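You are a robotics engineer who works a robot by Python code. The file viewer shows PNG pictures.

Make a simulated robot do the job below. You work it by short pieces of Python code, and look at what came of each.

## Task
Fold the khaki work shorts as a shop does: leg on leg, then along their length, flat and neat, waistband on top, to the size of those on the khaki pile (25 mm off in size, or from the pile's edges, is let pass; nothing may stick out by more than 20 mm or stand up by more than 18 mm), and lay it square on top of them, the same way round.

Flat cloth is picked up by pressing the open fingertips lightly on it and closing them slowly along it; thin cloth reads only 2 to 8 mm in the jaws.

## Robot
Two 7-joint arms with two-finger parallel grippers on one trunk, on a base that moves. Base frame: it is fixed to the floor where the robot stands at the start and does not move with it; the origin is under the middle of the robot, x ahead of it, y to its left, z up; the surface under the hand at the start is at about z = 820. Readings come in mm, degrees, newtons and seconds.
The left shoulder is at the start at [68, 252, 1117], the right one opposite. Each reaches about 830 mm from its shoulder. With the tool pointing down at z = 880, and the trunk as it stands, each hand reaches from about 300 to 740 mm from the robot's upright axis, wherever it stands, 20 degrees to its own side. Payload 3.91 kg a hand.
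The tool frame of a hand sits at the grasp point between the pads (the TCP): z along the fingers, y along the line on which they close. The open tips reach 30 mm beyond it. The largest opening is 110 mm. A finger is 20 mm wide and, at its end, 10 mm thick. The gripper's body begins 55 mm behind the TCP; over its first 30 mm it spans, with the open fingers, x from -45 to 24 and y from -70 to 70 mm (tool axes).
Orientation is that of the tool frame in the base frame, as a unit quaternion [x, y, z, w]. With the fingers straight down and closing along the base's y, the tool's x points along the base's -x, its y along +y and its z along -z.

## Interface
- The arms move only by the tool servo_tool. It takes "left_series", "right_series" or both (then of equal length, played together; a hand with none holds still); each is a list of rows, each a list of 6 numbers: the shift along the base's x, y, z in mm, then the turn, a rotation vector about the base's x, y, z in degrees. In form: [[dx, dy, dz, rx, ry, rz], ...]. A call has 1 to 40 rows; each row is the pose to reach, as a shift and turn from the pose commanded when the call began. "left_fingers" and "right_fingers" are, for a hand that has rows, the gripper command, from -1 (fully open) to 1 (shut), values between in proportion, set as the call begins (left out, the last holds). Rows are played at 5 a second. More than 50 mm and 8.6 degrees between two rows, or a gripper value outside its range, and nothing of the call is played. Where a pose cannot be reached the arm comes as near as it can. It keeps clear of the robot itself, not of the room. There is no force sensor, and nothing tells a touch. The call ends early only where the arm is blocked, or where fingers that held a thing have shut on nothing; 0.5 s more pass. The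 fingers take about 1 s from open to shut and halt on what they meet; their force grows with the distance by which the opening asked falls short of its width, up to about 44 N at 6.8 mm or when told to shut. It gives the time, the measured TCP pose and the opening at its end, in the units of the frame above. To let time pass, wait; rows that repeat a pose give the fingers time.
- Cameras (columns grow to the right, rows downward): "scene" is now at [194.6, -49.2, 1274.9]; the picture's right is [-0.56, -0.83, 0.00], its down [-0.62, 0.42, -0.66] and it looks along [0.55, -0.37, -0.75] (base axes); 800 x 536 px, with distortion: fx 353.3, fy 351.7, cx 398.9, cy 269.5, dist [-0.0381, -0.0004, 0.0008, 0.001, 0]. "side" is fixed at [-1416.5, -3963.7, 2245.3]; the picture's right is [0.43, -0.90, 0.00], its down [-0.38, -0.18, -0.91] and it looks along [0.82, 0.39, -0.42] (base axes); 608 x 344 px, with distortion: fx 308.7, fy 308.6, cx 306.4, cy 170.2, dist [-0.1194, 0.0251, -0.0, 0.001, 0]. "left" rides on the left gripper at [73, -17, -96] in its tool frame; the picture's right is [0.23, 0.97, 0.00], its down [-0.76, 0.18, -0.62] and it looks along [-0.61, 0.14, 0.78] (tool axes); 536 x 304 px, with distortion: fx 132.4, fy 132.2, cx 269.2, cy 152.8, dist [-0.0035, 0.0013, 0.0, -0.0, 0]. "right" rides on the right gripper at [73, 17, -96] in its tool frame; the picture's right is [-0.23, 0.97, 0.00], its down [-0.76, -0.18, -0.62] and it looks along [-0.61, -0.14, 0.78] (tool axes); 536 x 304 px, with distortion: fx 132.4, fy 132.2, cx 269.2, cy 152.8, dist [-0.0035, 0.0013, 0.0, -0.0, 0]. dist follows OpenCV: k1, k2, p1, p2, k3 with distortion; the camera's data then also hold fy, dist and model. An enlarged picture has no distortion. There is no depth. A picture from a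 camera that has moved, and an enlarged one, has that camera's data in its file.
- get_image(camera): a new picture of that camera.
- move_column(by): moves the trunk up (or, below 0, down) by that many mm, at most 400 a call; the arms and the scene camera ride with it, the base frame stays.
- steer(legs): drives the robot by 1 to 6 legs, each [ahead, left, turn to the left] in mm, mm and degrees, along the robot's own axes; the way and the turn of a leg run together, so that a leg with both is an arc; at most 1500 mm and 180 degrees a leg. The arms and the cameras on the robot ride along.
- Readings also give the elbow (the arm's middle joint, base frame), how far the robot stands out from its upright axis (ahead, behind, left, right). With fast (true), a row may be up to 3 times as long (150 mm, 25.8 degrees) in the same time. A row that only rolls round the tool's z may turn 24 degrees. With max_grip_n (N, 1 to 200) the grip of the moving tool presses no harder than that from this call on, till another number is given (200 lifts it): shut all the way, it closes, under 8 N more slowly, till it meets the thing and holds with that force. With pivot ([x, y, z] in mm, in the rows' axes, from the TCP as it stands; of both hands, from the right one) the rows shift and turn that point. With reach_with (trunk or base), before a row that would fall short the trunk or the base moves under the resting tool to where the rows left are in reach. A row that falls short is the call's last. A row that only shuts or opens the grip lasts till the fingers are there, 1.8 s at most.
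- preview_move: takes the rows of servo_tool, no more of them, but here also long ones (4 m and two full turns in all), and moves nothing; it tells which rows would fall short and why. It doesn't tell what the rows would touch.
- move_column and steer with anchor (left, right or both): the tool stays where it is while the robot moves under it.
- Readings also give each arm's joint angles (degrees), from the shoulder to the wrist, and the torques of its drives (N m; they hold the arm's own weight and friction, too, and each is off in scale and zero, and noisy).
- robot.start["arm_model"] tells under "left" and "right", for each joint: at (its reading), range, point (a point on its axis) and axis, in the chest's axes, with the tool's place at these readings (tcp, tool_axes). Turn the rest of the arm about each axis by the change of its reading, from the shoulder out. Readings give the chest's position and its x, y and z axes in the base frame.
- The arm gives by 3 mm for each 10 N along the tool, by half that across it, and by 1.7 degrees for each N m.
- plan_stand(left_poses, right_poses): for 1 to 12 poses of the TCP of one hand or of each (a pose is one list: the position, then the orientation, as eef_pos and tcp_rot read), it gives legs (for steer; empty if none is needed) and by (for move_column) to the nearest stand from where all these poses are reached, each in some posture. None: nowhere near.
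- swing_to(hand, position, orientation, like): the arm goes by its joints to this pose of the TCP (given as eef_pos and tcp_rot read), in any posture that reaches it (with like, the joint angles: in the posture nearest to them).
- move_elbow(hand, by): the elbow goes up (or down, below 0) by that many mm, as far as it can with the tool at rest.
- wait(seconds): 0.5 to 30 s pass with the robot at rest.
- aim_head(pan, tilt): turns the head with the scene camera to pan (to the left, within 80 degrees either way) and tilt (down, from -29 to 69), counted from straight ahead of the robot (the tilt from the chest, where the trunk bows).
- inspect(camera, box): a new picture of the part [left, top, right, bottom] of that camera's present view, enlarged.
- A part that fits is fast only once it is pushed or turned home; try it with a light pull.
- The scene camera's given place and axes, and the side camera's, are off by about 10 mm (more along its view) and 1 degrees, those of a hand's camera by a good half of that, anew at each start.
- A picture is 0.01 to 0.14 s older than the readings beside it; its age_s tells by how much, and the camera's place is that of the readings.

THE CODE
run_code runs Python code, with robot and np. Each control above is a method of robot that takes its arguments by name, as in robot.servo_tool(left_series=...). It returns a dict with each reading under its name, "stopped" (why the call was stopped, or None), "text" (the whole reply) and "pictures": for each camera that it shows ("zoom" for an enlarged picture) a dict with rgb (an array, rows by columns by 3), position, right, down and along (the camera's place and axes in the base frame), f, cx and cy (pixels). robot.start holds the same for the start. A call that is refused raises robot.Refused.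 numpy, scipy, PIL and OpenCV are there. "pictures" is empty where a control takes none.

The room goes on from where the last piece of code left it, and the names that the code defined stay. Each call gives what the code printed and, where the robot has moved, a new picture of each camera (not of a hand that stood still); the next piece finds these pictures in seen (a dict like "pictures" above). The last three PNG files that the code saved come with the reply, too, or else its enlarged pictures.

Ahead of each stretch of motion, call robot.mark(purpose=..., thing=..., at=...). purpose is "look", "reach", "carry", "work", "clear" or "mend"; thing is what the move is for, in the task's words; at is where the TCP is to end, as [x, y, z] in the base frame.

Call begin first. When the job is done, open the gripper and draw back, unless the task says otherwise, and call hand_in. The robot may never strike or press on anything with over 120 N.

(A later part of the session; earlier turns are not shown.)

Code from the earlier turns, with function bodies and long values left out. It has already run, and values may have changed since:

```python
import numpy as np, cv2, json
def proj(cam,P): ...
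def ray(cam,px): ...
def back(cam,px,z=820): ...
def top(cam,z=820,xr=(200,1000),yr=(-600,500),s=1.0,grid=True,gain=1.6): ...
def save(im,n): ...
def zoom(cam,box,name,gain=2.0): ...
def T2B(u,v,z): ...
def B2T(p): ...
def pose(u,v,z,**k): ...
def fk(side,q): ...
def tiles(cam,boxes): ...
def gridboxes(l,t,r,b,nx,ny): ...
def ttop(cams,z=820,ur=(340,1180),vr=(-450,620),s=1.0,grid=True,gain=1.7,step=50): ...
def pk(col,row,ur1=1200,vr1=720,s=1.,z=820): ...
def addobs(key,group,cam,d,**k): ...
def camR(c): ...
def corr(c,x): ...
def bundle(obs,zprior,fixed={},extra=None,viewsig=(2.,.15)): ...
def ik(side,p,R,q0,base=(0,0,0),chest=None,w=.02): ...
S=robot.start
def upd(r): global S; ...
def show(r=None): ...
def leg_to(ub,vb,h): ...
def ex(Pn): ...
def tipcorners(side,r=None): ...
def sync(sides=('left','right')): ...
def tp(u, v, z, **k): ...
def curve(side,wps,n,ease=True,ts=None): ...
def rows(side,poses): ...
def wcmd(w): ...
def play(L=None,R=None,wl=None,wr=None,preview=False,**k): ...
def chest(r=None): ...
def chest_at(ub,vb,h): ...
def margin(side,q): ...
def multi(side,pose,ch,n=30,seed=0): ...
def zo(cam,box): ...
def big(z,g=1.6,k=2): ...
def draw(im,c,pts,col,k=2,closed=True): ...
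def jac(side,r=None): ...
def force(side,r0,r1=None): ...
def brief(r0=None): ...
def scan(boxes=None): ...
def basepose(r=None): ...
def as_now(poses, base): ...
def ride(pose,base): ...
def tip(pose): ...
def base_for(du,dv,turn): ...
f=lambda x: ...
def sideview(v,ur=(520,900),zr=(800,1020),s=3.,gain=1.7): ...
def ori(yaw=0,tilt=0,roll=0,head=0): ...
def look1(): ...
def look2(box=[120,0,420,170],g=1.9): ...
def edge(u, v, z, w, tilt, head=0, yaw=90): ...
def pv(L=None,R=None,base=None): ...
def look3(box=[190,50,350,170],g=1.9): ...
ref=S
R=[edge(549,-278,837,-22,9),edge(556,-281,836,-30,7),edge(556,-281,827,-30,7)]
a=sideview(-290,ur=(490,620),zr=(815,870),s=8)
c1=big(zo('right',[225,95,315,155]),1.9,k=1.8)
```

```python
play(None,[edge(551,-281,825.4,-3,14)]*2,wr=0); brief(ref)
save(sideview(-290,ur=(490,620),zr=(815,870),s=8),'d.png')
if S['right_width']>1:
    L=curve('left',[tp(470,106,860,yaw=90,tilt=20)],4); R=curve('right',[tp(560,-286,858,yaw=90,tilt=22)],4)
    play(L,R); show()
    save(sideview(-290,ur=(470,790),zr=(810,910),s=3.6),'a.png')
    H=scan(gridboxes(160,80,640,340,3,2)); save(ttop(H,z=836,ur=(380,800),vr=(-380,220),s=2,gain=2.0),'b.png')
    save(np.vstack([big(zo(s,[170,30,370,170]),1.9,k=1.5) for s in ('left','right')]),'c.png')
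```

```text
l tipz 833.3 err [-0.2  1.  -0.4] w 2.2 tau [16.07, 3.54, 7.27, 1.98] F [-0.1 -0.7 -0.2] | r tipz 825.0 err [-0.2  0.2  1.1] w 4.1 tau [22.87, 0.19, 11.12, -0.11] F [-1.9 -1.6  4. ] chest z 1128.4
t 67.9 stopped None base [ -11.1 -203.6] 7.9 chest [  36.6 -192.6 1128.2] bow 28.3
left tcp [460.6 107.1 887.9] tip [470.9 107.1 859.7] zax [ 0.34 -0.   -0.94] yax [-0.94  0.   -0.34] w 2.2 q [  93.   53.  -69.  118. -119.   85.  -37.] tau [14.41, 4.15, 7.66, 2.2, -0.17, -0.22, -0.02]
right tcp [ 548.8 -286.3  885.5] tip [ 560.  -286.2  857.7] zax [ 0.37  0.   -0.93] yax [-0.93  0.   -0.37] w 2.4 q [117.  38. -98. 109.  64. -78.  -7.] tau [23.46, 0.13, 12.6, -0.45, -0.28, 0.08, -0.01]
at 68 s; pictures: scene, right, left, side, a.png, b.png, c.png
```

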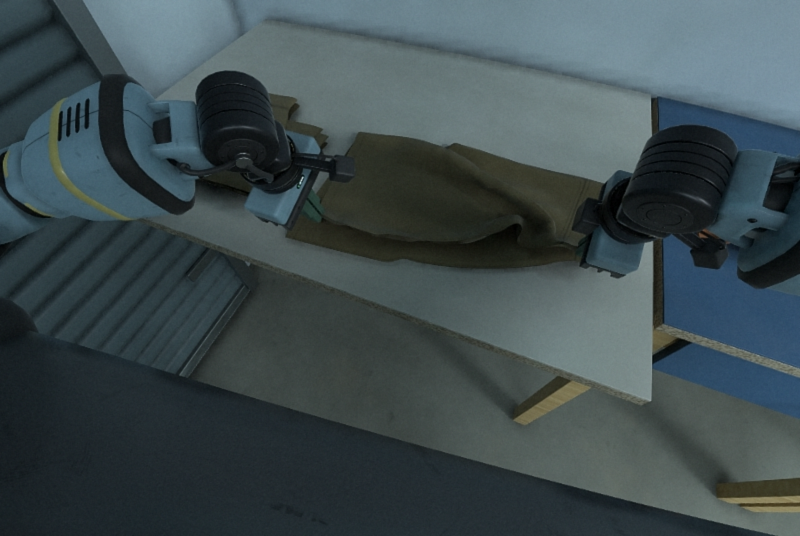

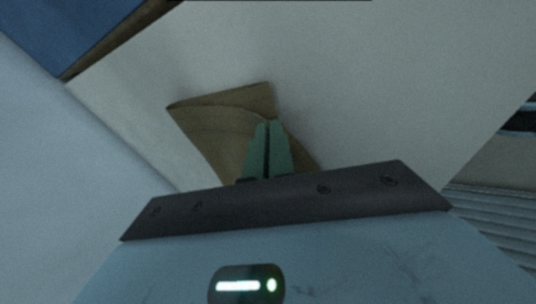

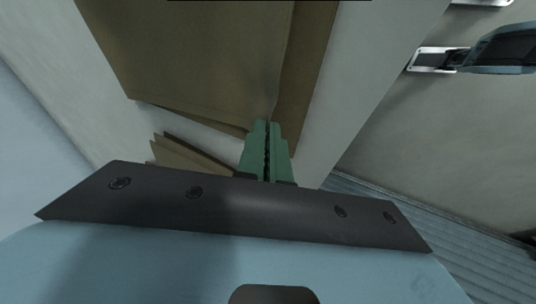

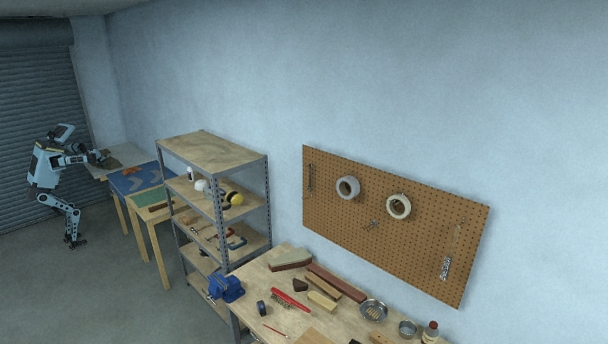

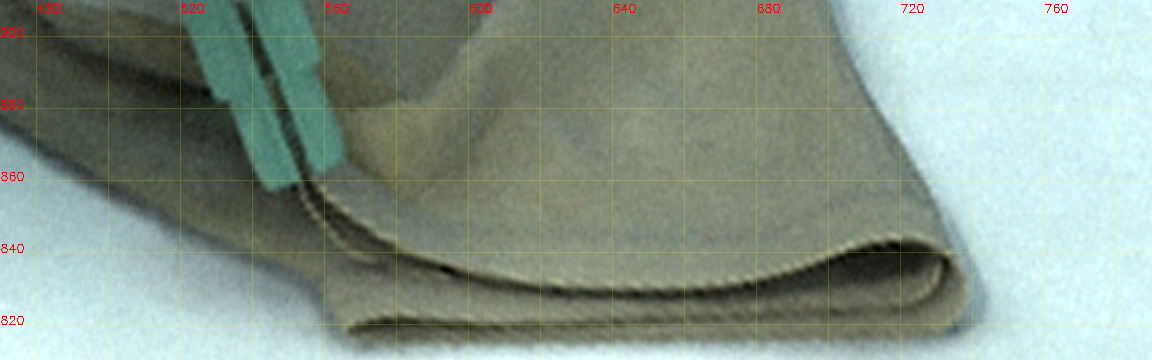

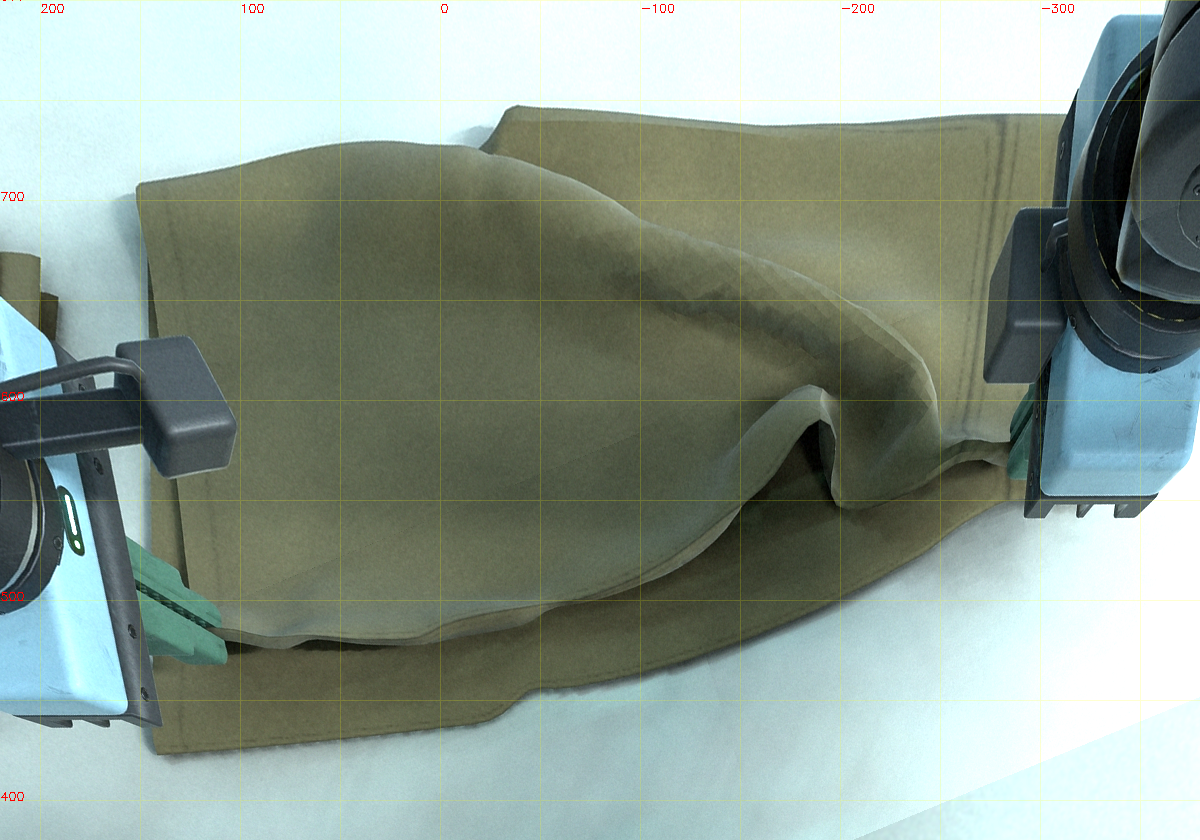

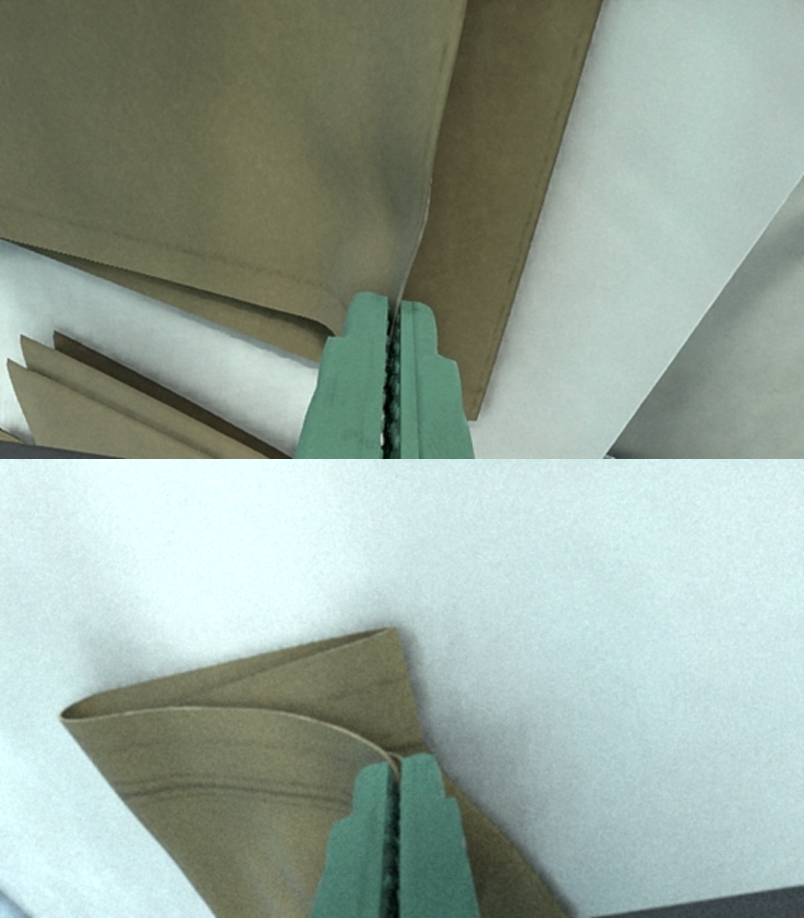

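```python
robot.mark(purpose='mend',thing='khaki work shorts: hang the pleat out of the upper leg and lay it flat',at=list(map(float,tp(445,132,845,yaw=90,tilt=50)[0])))
L=curve('left',[tp(520,128,915,yaw=90,tilt=32),tp(620,131,1015,yaw=90,tilt=44),tp(722,130,1116,yaw=90,tilt=50)],15,ts=[.25,.62,1])
R=curve('right',[tp(610,-309,888,yaw=90,tilt=32),tp(680,-313,942,yaw=90,tilt=44),tp(748,-313,996,yaw=90,tilt=50)],15,ts=[.25,.62,1])
print([round(np.linalg.norm(tip(a)-tip(b))) for a,b in zip(L,R)])
t=pv(L,R); print(t)
if t.startswith('every'):
    play(L,R); show()
    save(big(zo('side',[88,130,142,175]),1.6),'a.png')
    save(big(zo('scene',[270,0,680,290]),1.9,1.4),'b.png')
    save(sideview(-322,ur=(520,860),zr=(800,1020),s=3),'c.png')
```

```text
[412, 422, 434, 444, 451, 454, 455, 454, 454, 455, 456, 458, 458, 459, 460]
every row is in reach
t 71.5 stopped None base [ -11.1 -203.6] 7.9 chest [  36.6 -192.6 1128. ] bow 28.3
left tcp [ 698.7  131.3 1135.3] tip [ 721.7  131.4 1116.1] zax [ 0.77  0.   -0.64] yax [-0.64  0.   -0.77] w 2.2 q [ 117.   30.  -62.   71. -125.   72.  -62.] tau [22.3, 1.73, 7.0, 2.54, -0.47, -1.01, 0.13]
right tcp [ 726.1 -312.8 1014.8] tip [ 749.1 -312.8  995.6] zax [ 0.77  0.   -0.64] yax [-0.64  0.   -0.77] w 2.4 q [124.  35. -95.  86.  48. -66. -19.] tau [27.73, 0.45, 12.95, -0.57, -0.66, 0.33, 0.05]
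at 74 s; pictures: scene, right, left, side, a.png, b.png, c.png
```

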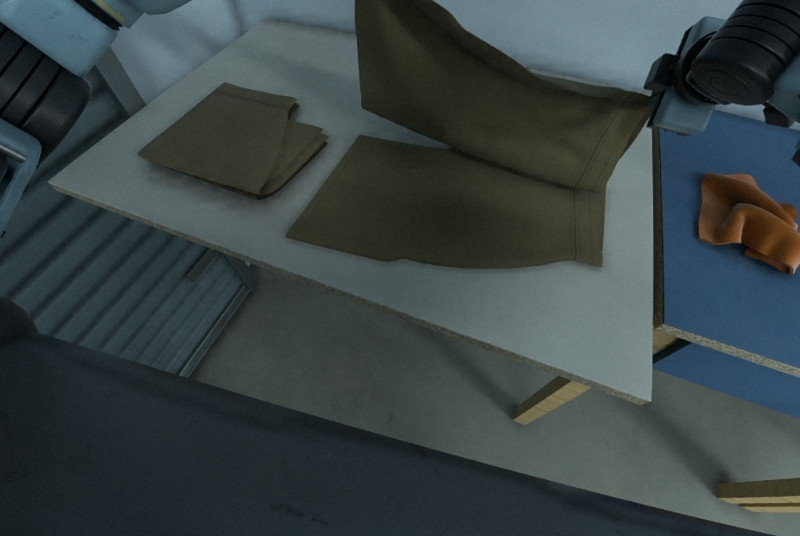

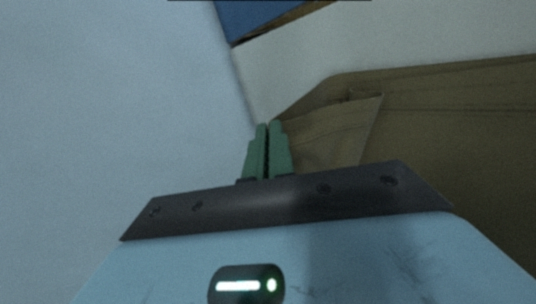

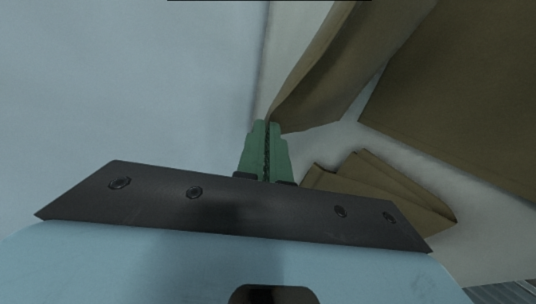

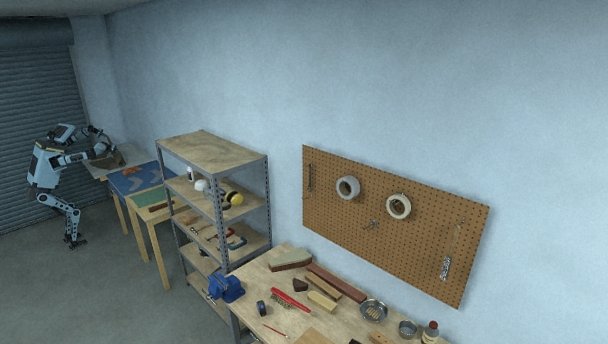

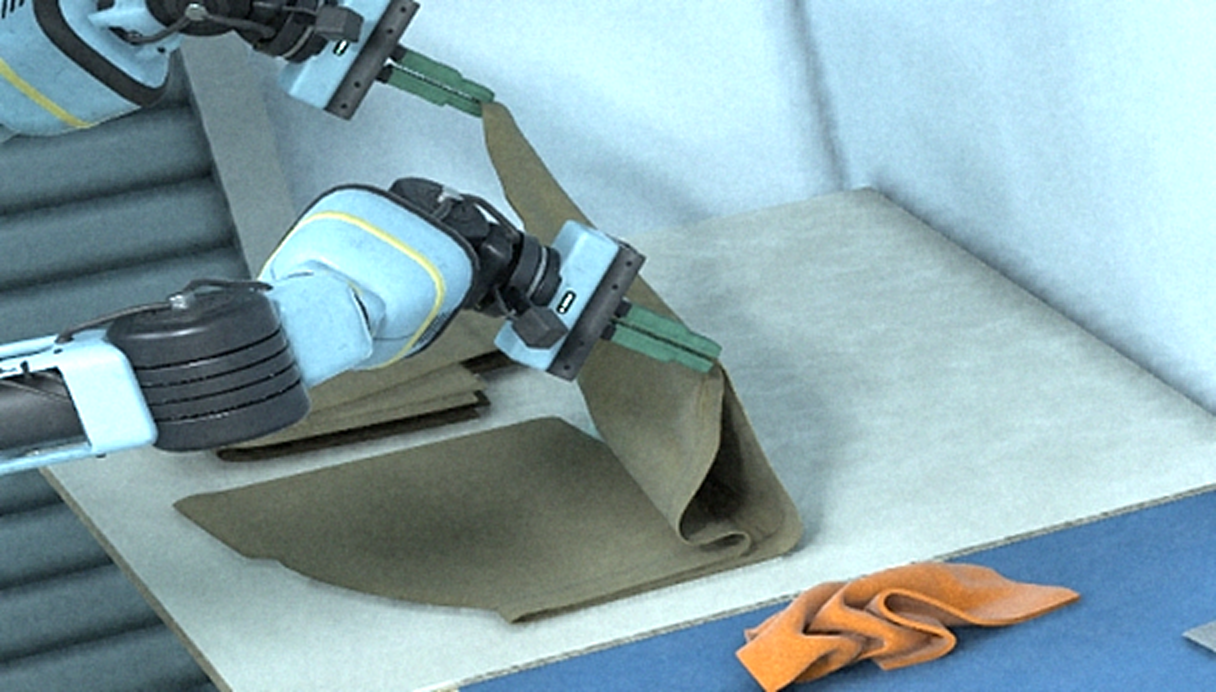

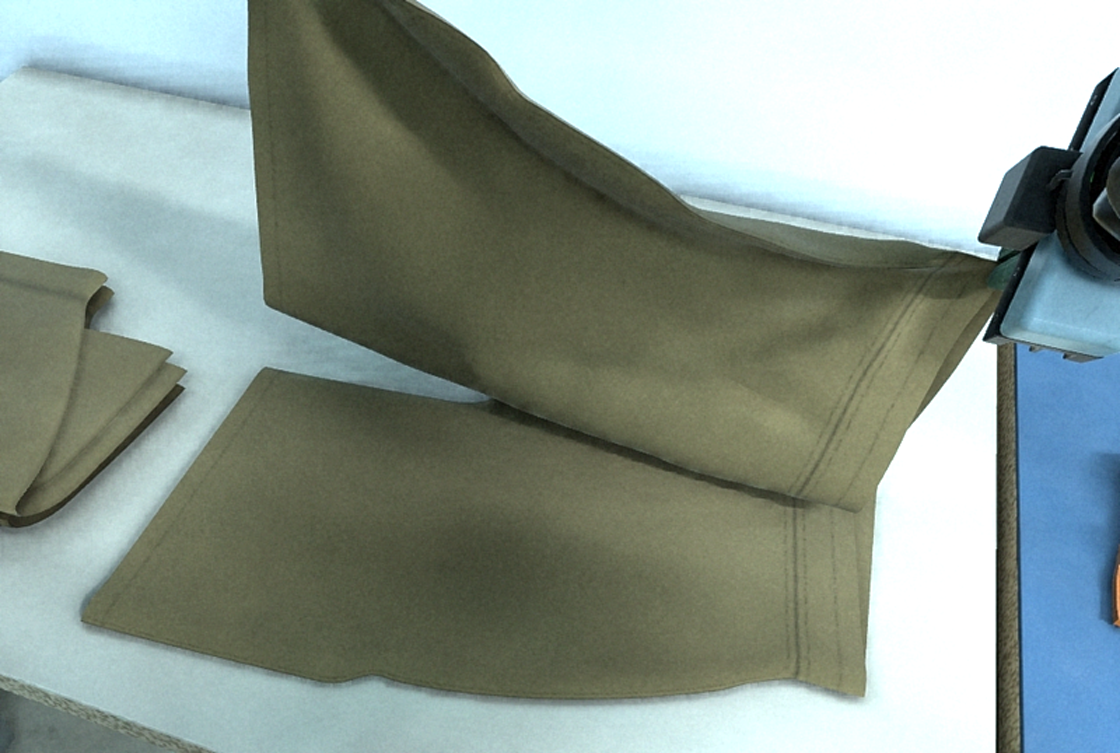

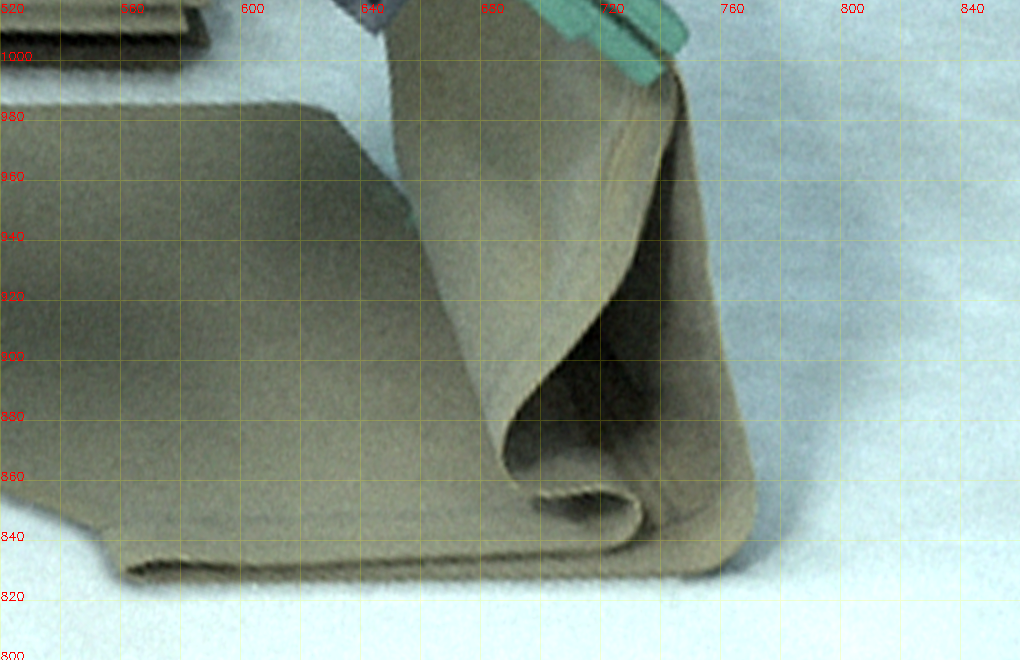

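```python
L=curve('left',[tp(595,132,985,yaw=90,tilt=50),tp(463,132,858,yaw=90,tilt=50)],15)
R=curve('right',[tp(668,-314,924,yaw=90,tilt=53),tp(585,-314,855,yaw=90,tilt=56)],15)
print([round(np.linalg.norm(tip(a)-tip(b))) for a,b in zip(L,R)])
t=pv(L,R); print(t)
def look4():
    save(sideview(-322,ur=(500,790),zr=(810,910),s=4),'a.png')
    H=scan(gridboxes(160,80,640,340,3,2)); save(ttop(H,z=833,ur=(380,800),vr=(-380,220),s=2,gain=2.0),'b.png')
    save(np.vstack([big(zo(s,[170,30,370,170]),1.9,k=1.5) for s in ('left','right')]),'c.png')
if t.startswith('every'):
    play(L,R); show(); look4()
```

```text
[459, 458, 458, 457, 456, 456, 456, 456, 457, 457, 458, 459, 461, 462, 462]
every row is in reach
t 77.2 stopped None base [ -11.1 -203.5] 7.8 chest [  36.5 -192.4 1127.7] bow 28.4
left tcp [440.5 133.2 877. ] tip [463.4 133.2 857.7] zax [ 0.76  0.   -0.64] yax [-0.64 -0.   -0.76] w 2.2 q [  77.   67.  -69.  133. -158.   63.  -22.] tau [10.34, 6.8, 6.44, 3.19, -0.58, -0.05, 0.07]
right tcp [ 559.5 -314.1  872.4] tip [ 584.4 -314.   855.6] zax [ 0.83  0.   -0.56] yax [-0.56 -0.   -0.83] w 2.4 q [ 109.   43. -106.  122.   15.  -81.   12.] tau [20.9, 0.75, 11.32, 1.34, -0.58, -0.18, -0.05]
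at 77 s; pictures: scene, right, left, side, a.png, b.png, c.png
```

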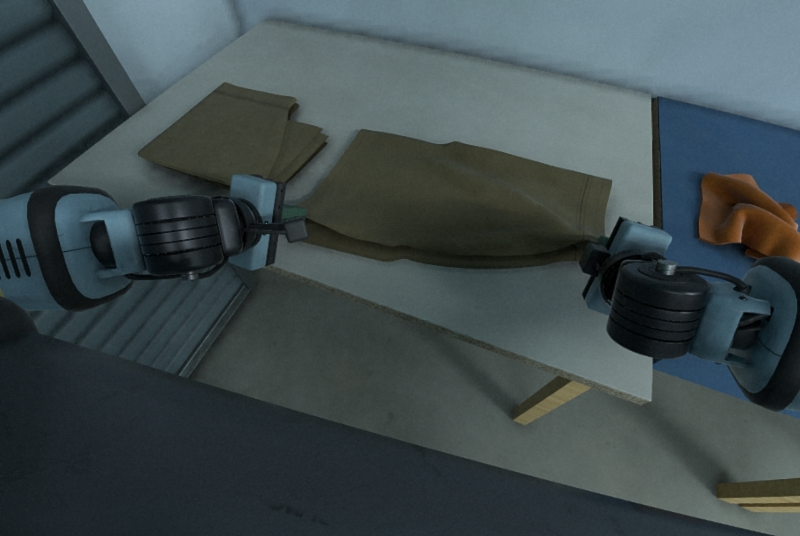

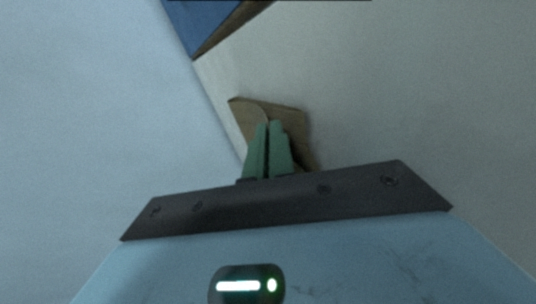

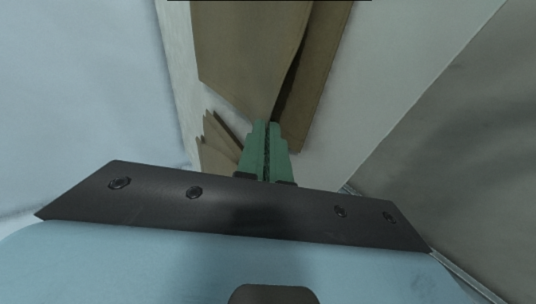

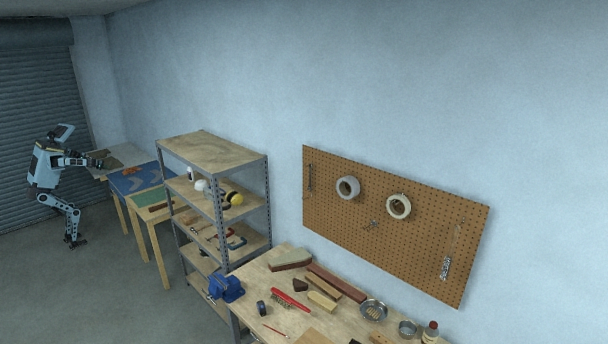

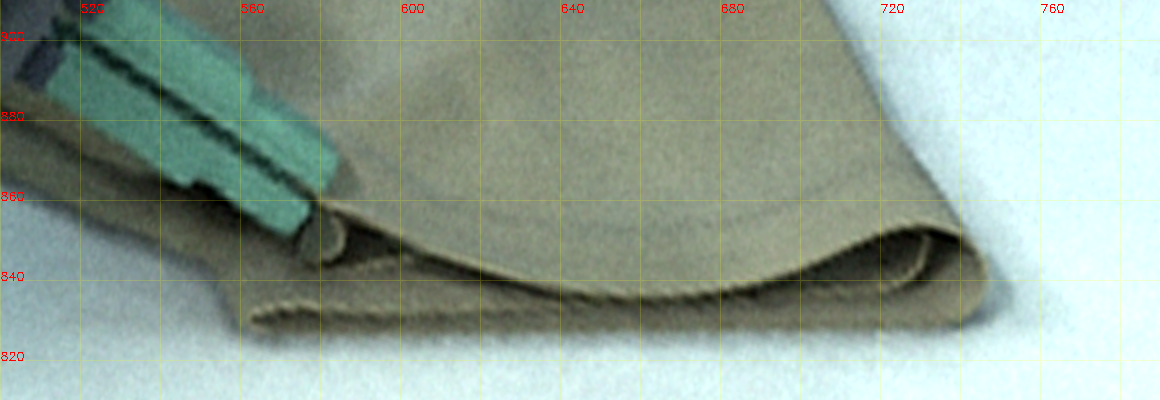

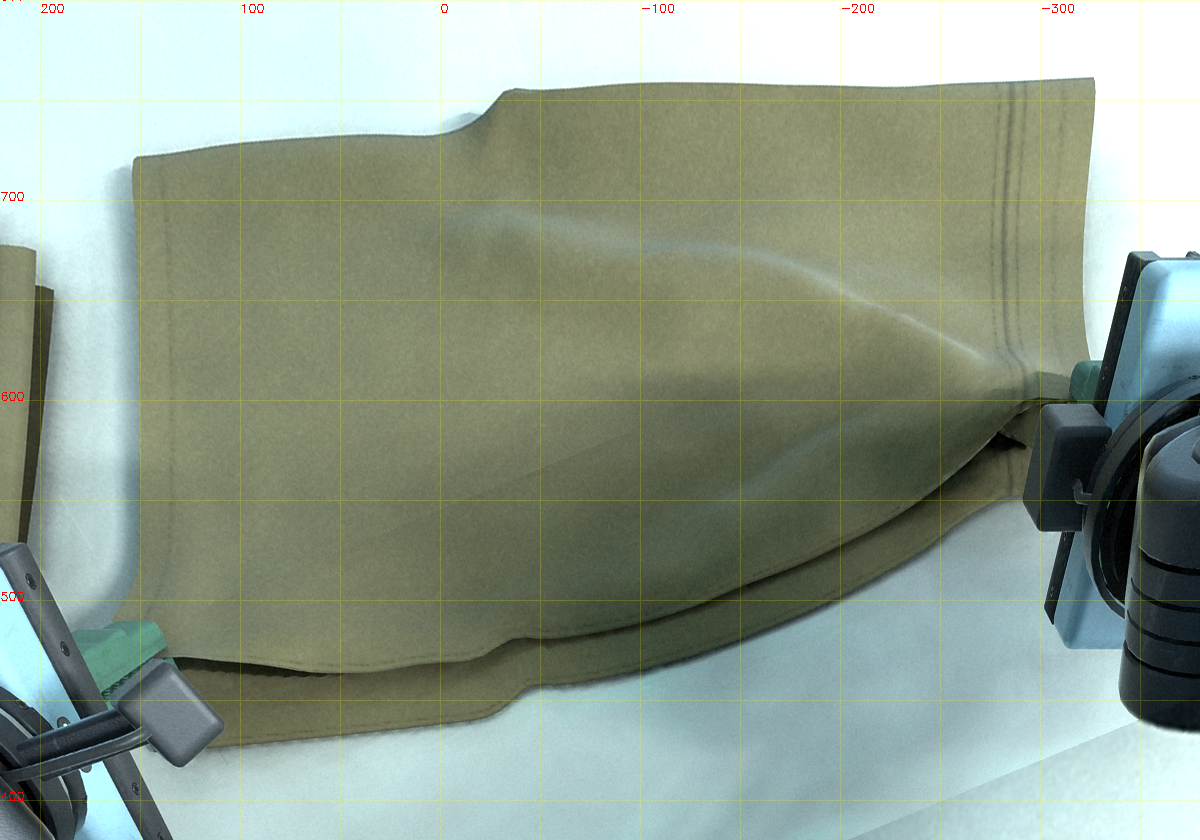

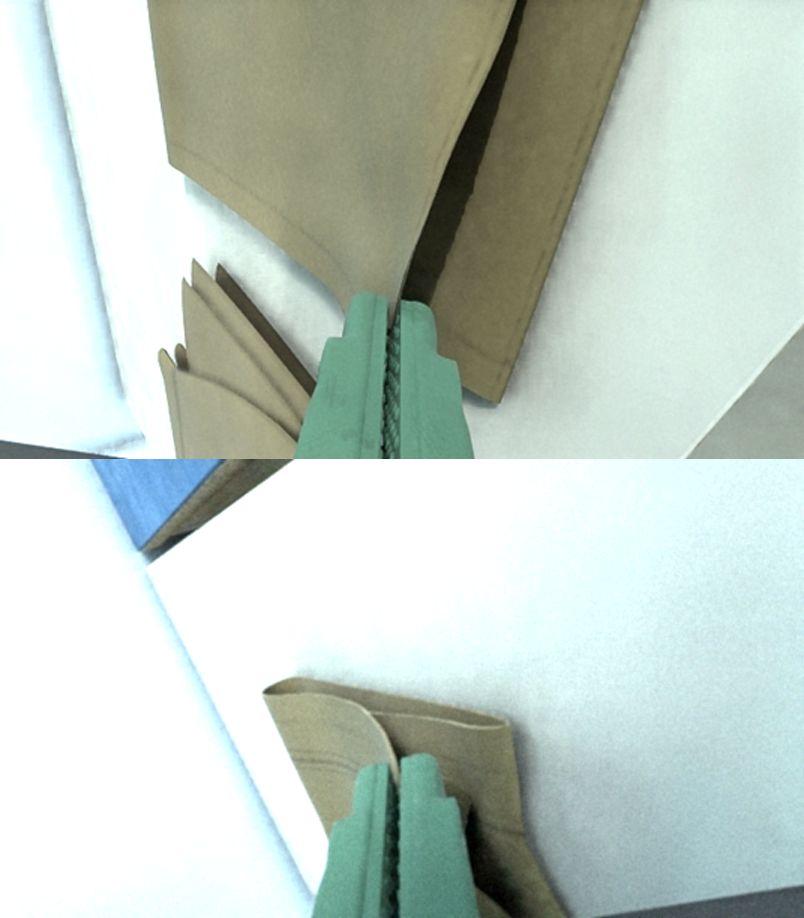

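```python
L=curve('left',[tp(441,130,844,yaw=90,tilt=49)],4)
R=curve('right',[tp(576,-313,842,yaw=90,tilt=56)],4)
t=pv(L+[tp(415,130,852,yaw=90,tilt=42),tp(400,130,900,yaw=90,tilt=30)],R+[tp(550,-313,850,yaw=90,tilt=56),tp(520,-313,900,yaw=90,tilt=40)]); print(t)
t=pv(L,R); print(t)
if t.startswith('every'):
    play(L,R); show(); look4()
```

```text
every row is in reach
every row is in reach
t 78.4 stopped None base [ -11.1 -203.5] 7.8 chest [  36.4 -192.5 1127.6] bow 28.4
left tcp [418.8 131.3 863.5] tip [441.6 131.4 844. ] zax [ 0.76  0.   -0.65] yax [-0.65 -0.   -0.76] w 2.2 q [  74.   69.  -70.  136. -162.   63.  -19.] tau [8.91, 7.14, 6.12, 2.82, -0.65, -0.08, 0.12]
right tcp [ 551.6 -312.9  859.5] tip [ 576.5 -312.8  842.7] zax [ 0.83  0.   -0.56] yax [-0.56 -0.   -0.83] w 2.4 q [ 108.   43. -108.  122.   13.  -82.   14.] tau [20.11, 0.49, 11.06, 1.91, -0.67, -0.34, 0.04]
at 79 s; pictures: scene, right, left, side, a.png, b.png, c.png
```

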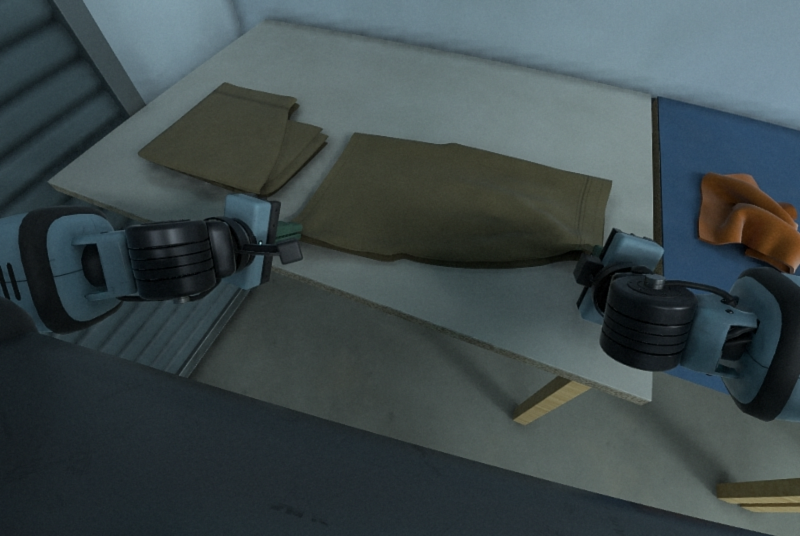

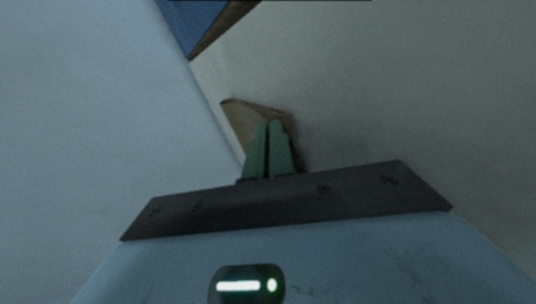

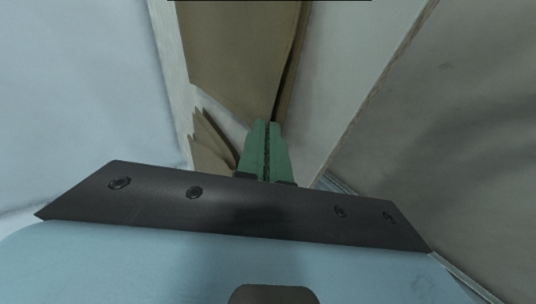

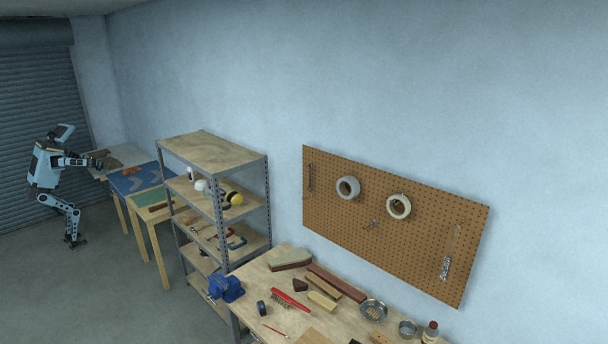

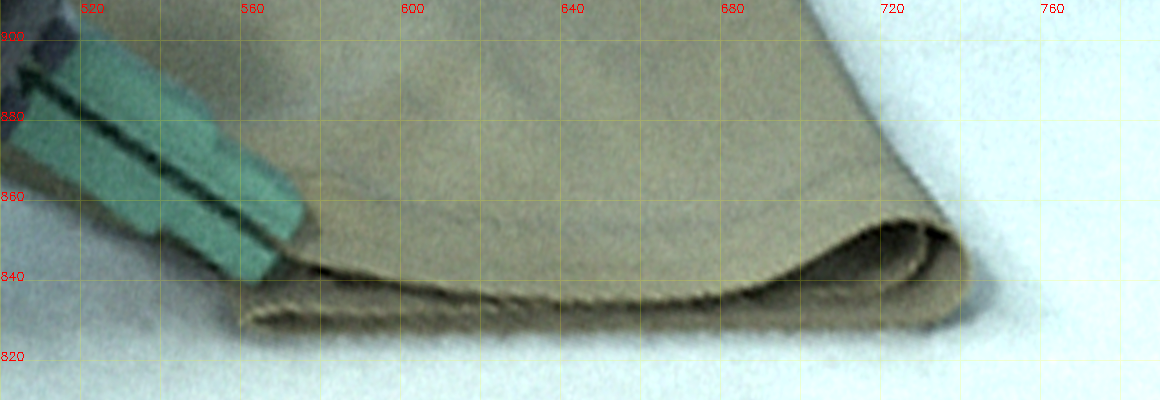

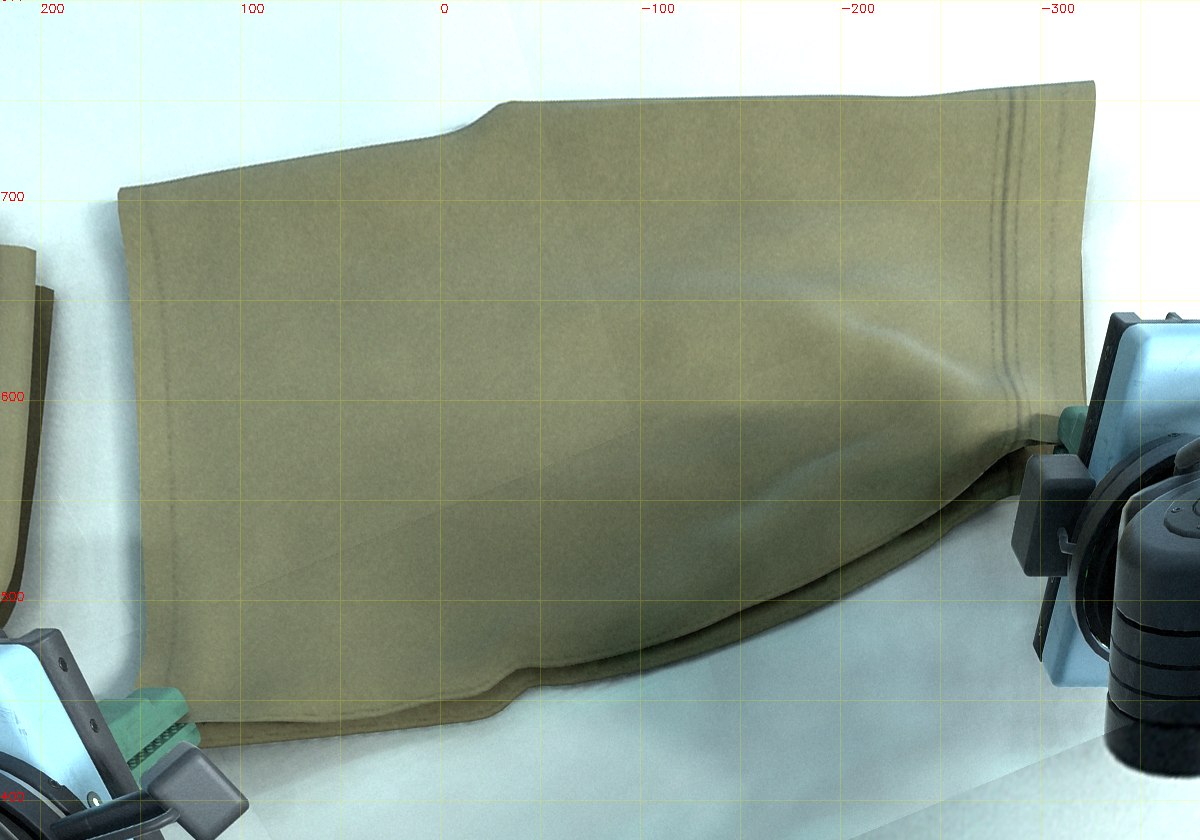

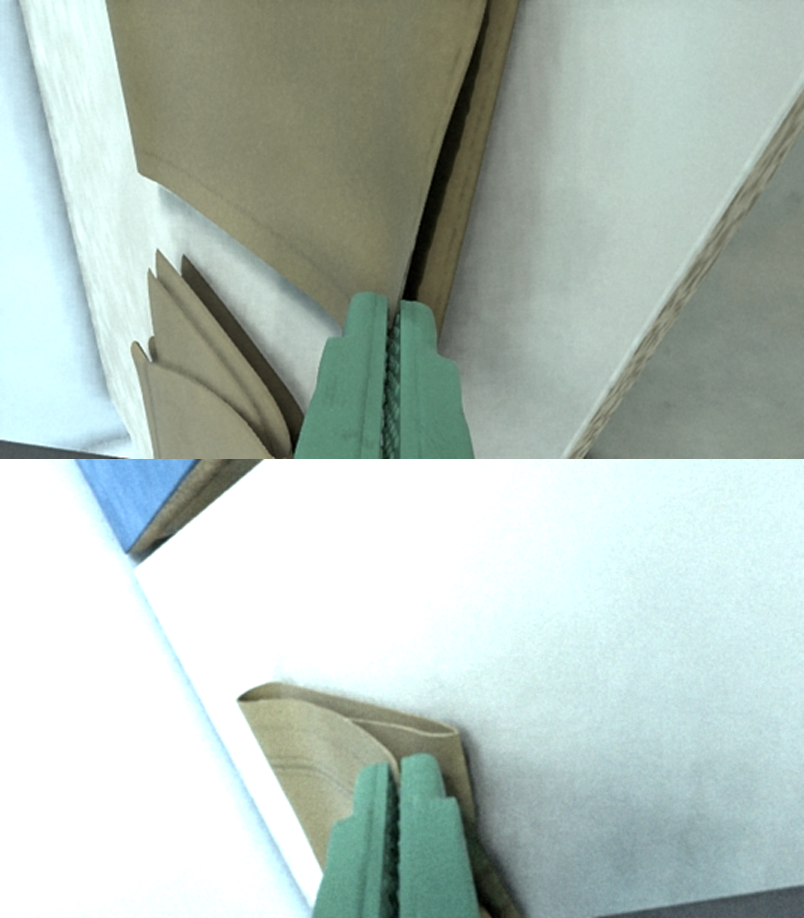

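```python
robot.mark(purpose='clear',thing='khaki work shorts, upper leg',at=list(map(float,tp(410,110,930,yaw=60,tilt=15)[0])))
L=curve('left',[tp(442,130,850,yaw=90,tilt=48),tp(413,130,856,yaw=90,tilt=40),tp(400,125,890,yaw=80,tilt=28),tp(410,110,930,yaw=60,tilt=15)],10,ts=[.15,.45,.72,1],ease=False)
R=curve('right',[tp(577,-313,848,yaw=90,tilt=55),tp(545,-313,852,yaw=90,tilt=50),tp(520,-320,885,yaw=80,tilt=35),tp(480,-330,930,yaw=60,tilt=20)],10,ts=[.15,.45,.72,1],ease=False)
t=pv(L,R); print(t)
if t.startswith('every'):
    play(L,R,wl=22,wr=22); show(); look4()
```

```text
every row is in reach
Traceback (most recent call last):
  File "code54", line 7, in <module>
    play(L,R,wl=22,wr=22); show(); look4()
    ~~~~^^^^^^^^^^^^^^^^^
  File "code13", line 33, in play
    r=upd(robot.servo_tool(**a,**k))
          ~~~~~~~~~~~~~~~~^^^^^^^^^
Refused: row 9 steps farther than a row can; nothing moved
at 79 s; pictures: scene, side
```

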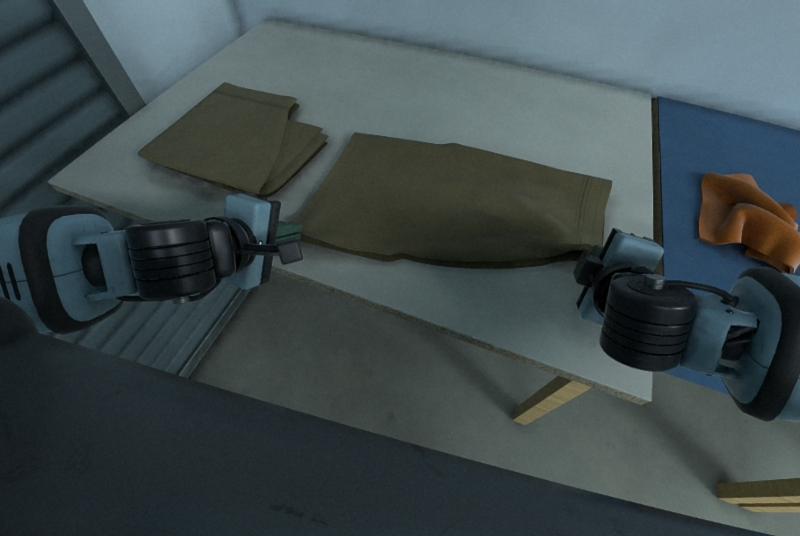

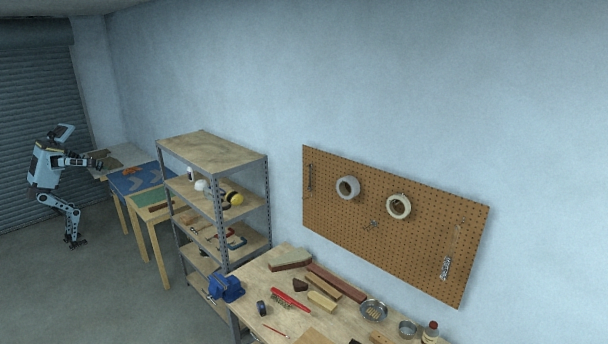

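```python
L=curve('left',[tp(442,130,850,yaw=90,tilt=48),tp(413,130,856,yaw=90,tilt=40),tp(400,125,890,yaw=80,tilt=28),tp(410,110,930,yaw=60,tilt=15)],12,ts=[.13,.38,.64,1],ease=False)
R=curve('right',[tp(577,-313,848,yaw=90,tilt=55),tp(545,-313,852,yaw=90,tilt=50),tp(520,-320,885,yaw=80,tilt=35),tp(480,-330,930,yaw=60,tilt=20)],12,ts=[.13,.38,.64,1],ease=False)
play(L,R,wl=22,wr=22); show(); look4()
```

```text
t 81.4 stopped None base [ -11.1 -203.6] 7.9 chest [  36.6 -192.5 1127.3] bow 28.4
left tcp [402.8 110.8 958.8] tip [410.4 110.7 929.8] zax [ 0.26 -0.   -0.97] yax [-0.83  0.51 -0.22] w 22.1 q [ 102.   58.  -66.  127. -104.   95.  -63.] tau [12.68, 3.68, 6.92, 1.41, -0.14, -0.06, 0.11]
right tcp [ 470.1 -329.5  958.5] tip [ 480.6 -329.6  930.4] zax [ 0.35 -0.   -0.94] yax [-0.81  0.5  -0.3 ] w 22.4 q [118.  49. -85. 128.  72. -93.  27.] tau [19.74, 0.23, 11.3, -0.65, -0.3, 0.15, -0.05]
at 81 s; pictures: scene, right, left, side, a.png, b.png, c.png
```

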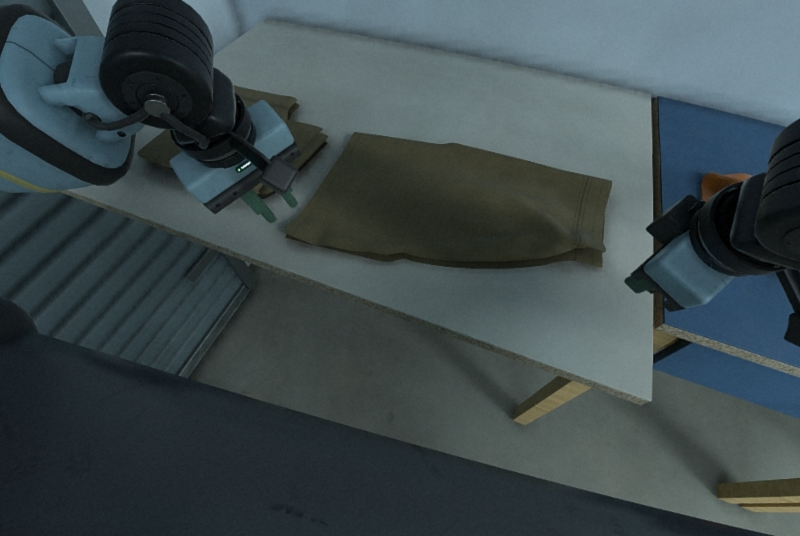

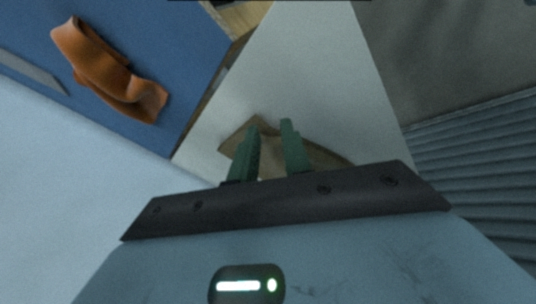

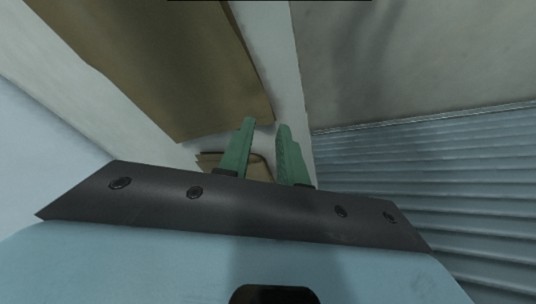

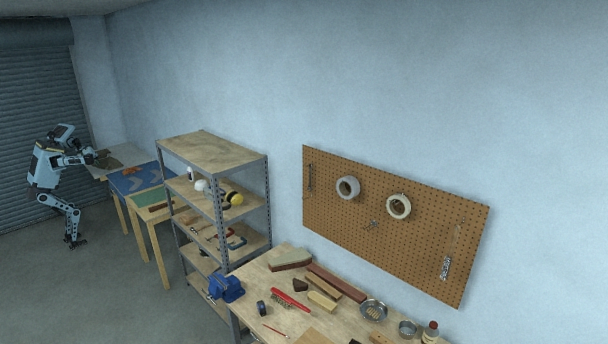

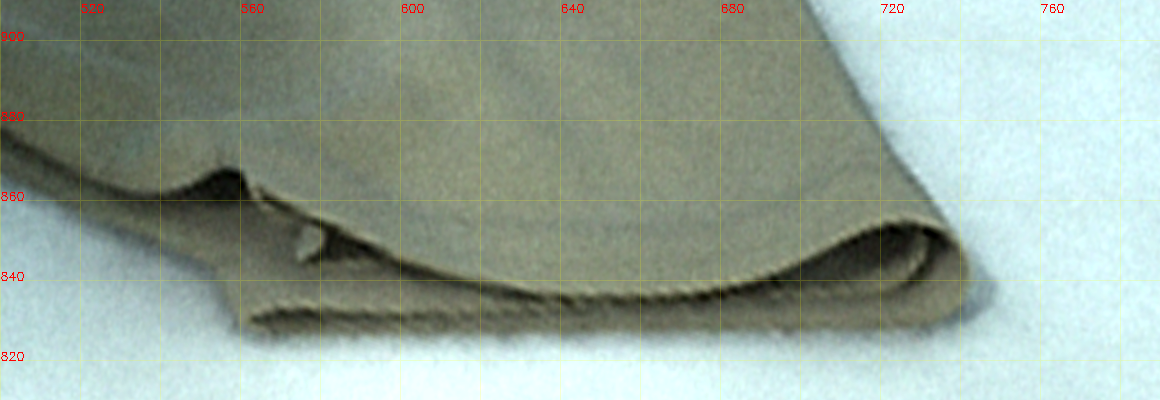

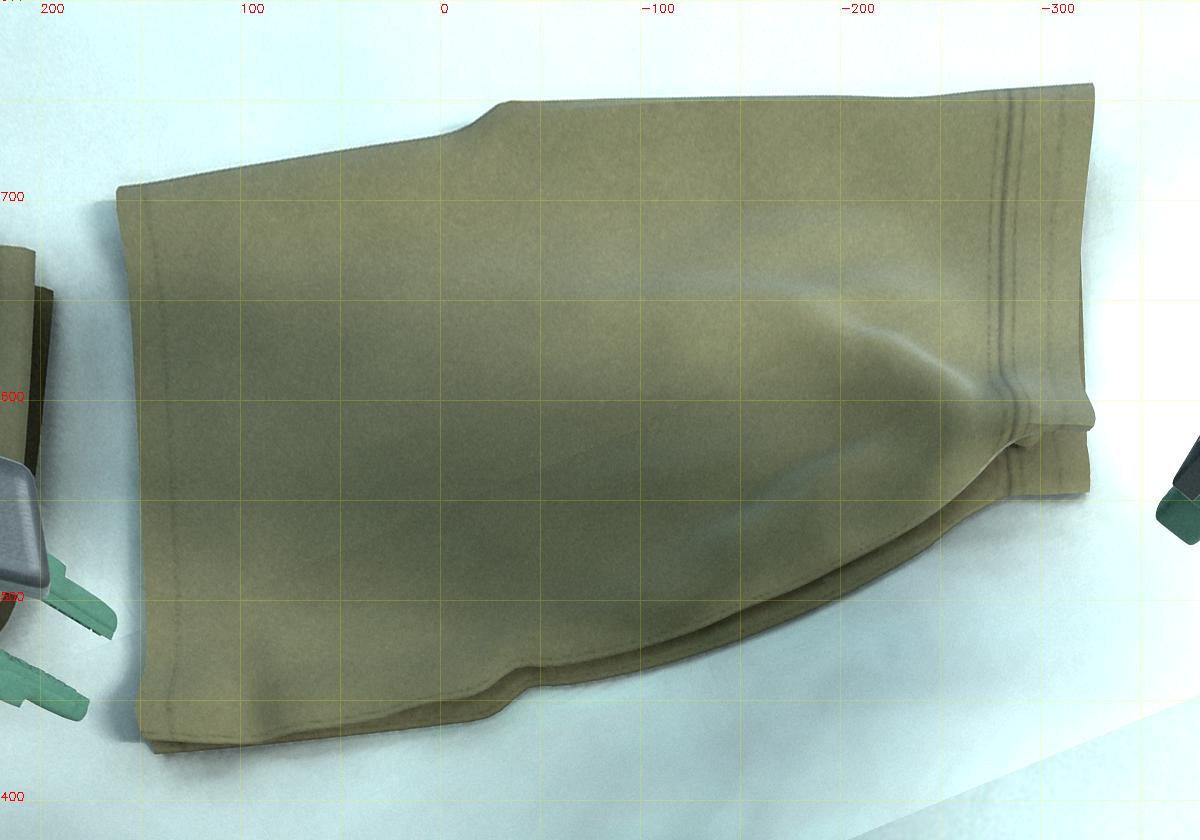

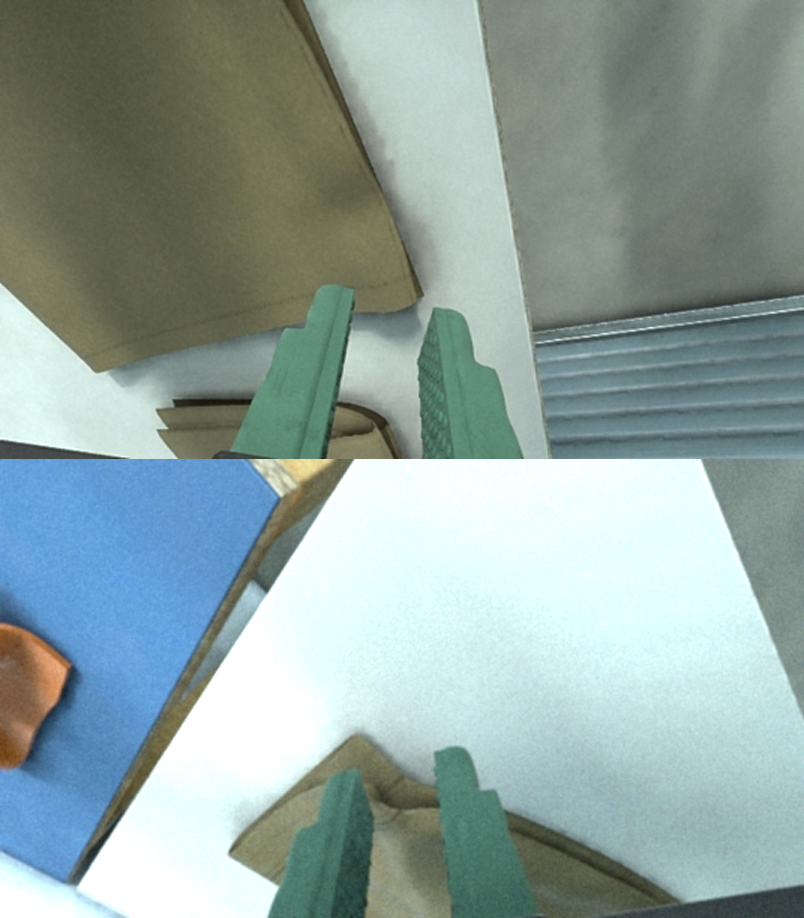

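```python
save(big(zo('side',[100,155,122,170]),1.7),'a.png')
save(np.hstack([big(zo('scene',[550,215,630,280]),1.8,.9),big(zo('right',[205,100,305,170]),1.6,1.3)[:,:,:][:395].repeat(1,0) if False else cv2.resize(big(zo('right',[205,100,305,170]),1.6,1),(850,484))]),'b.png')
```

```text
at 81 s; pictures: a.png, b.png
```

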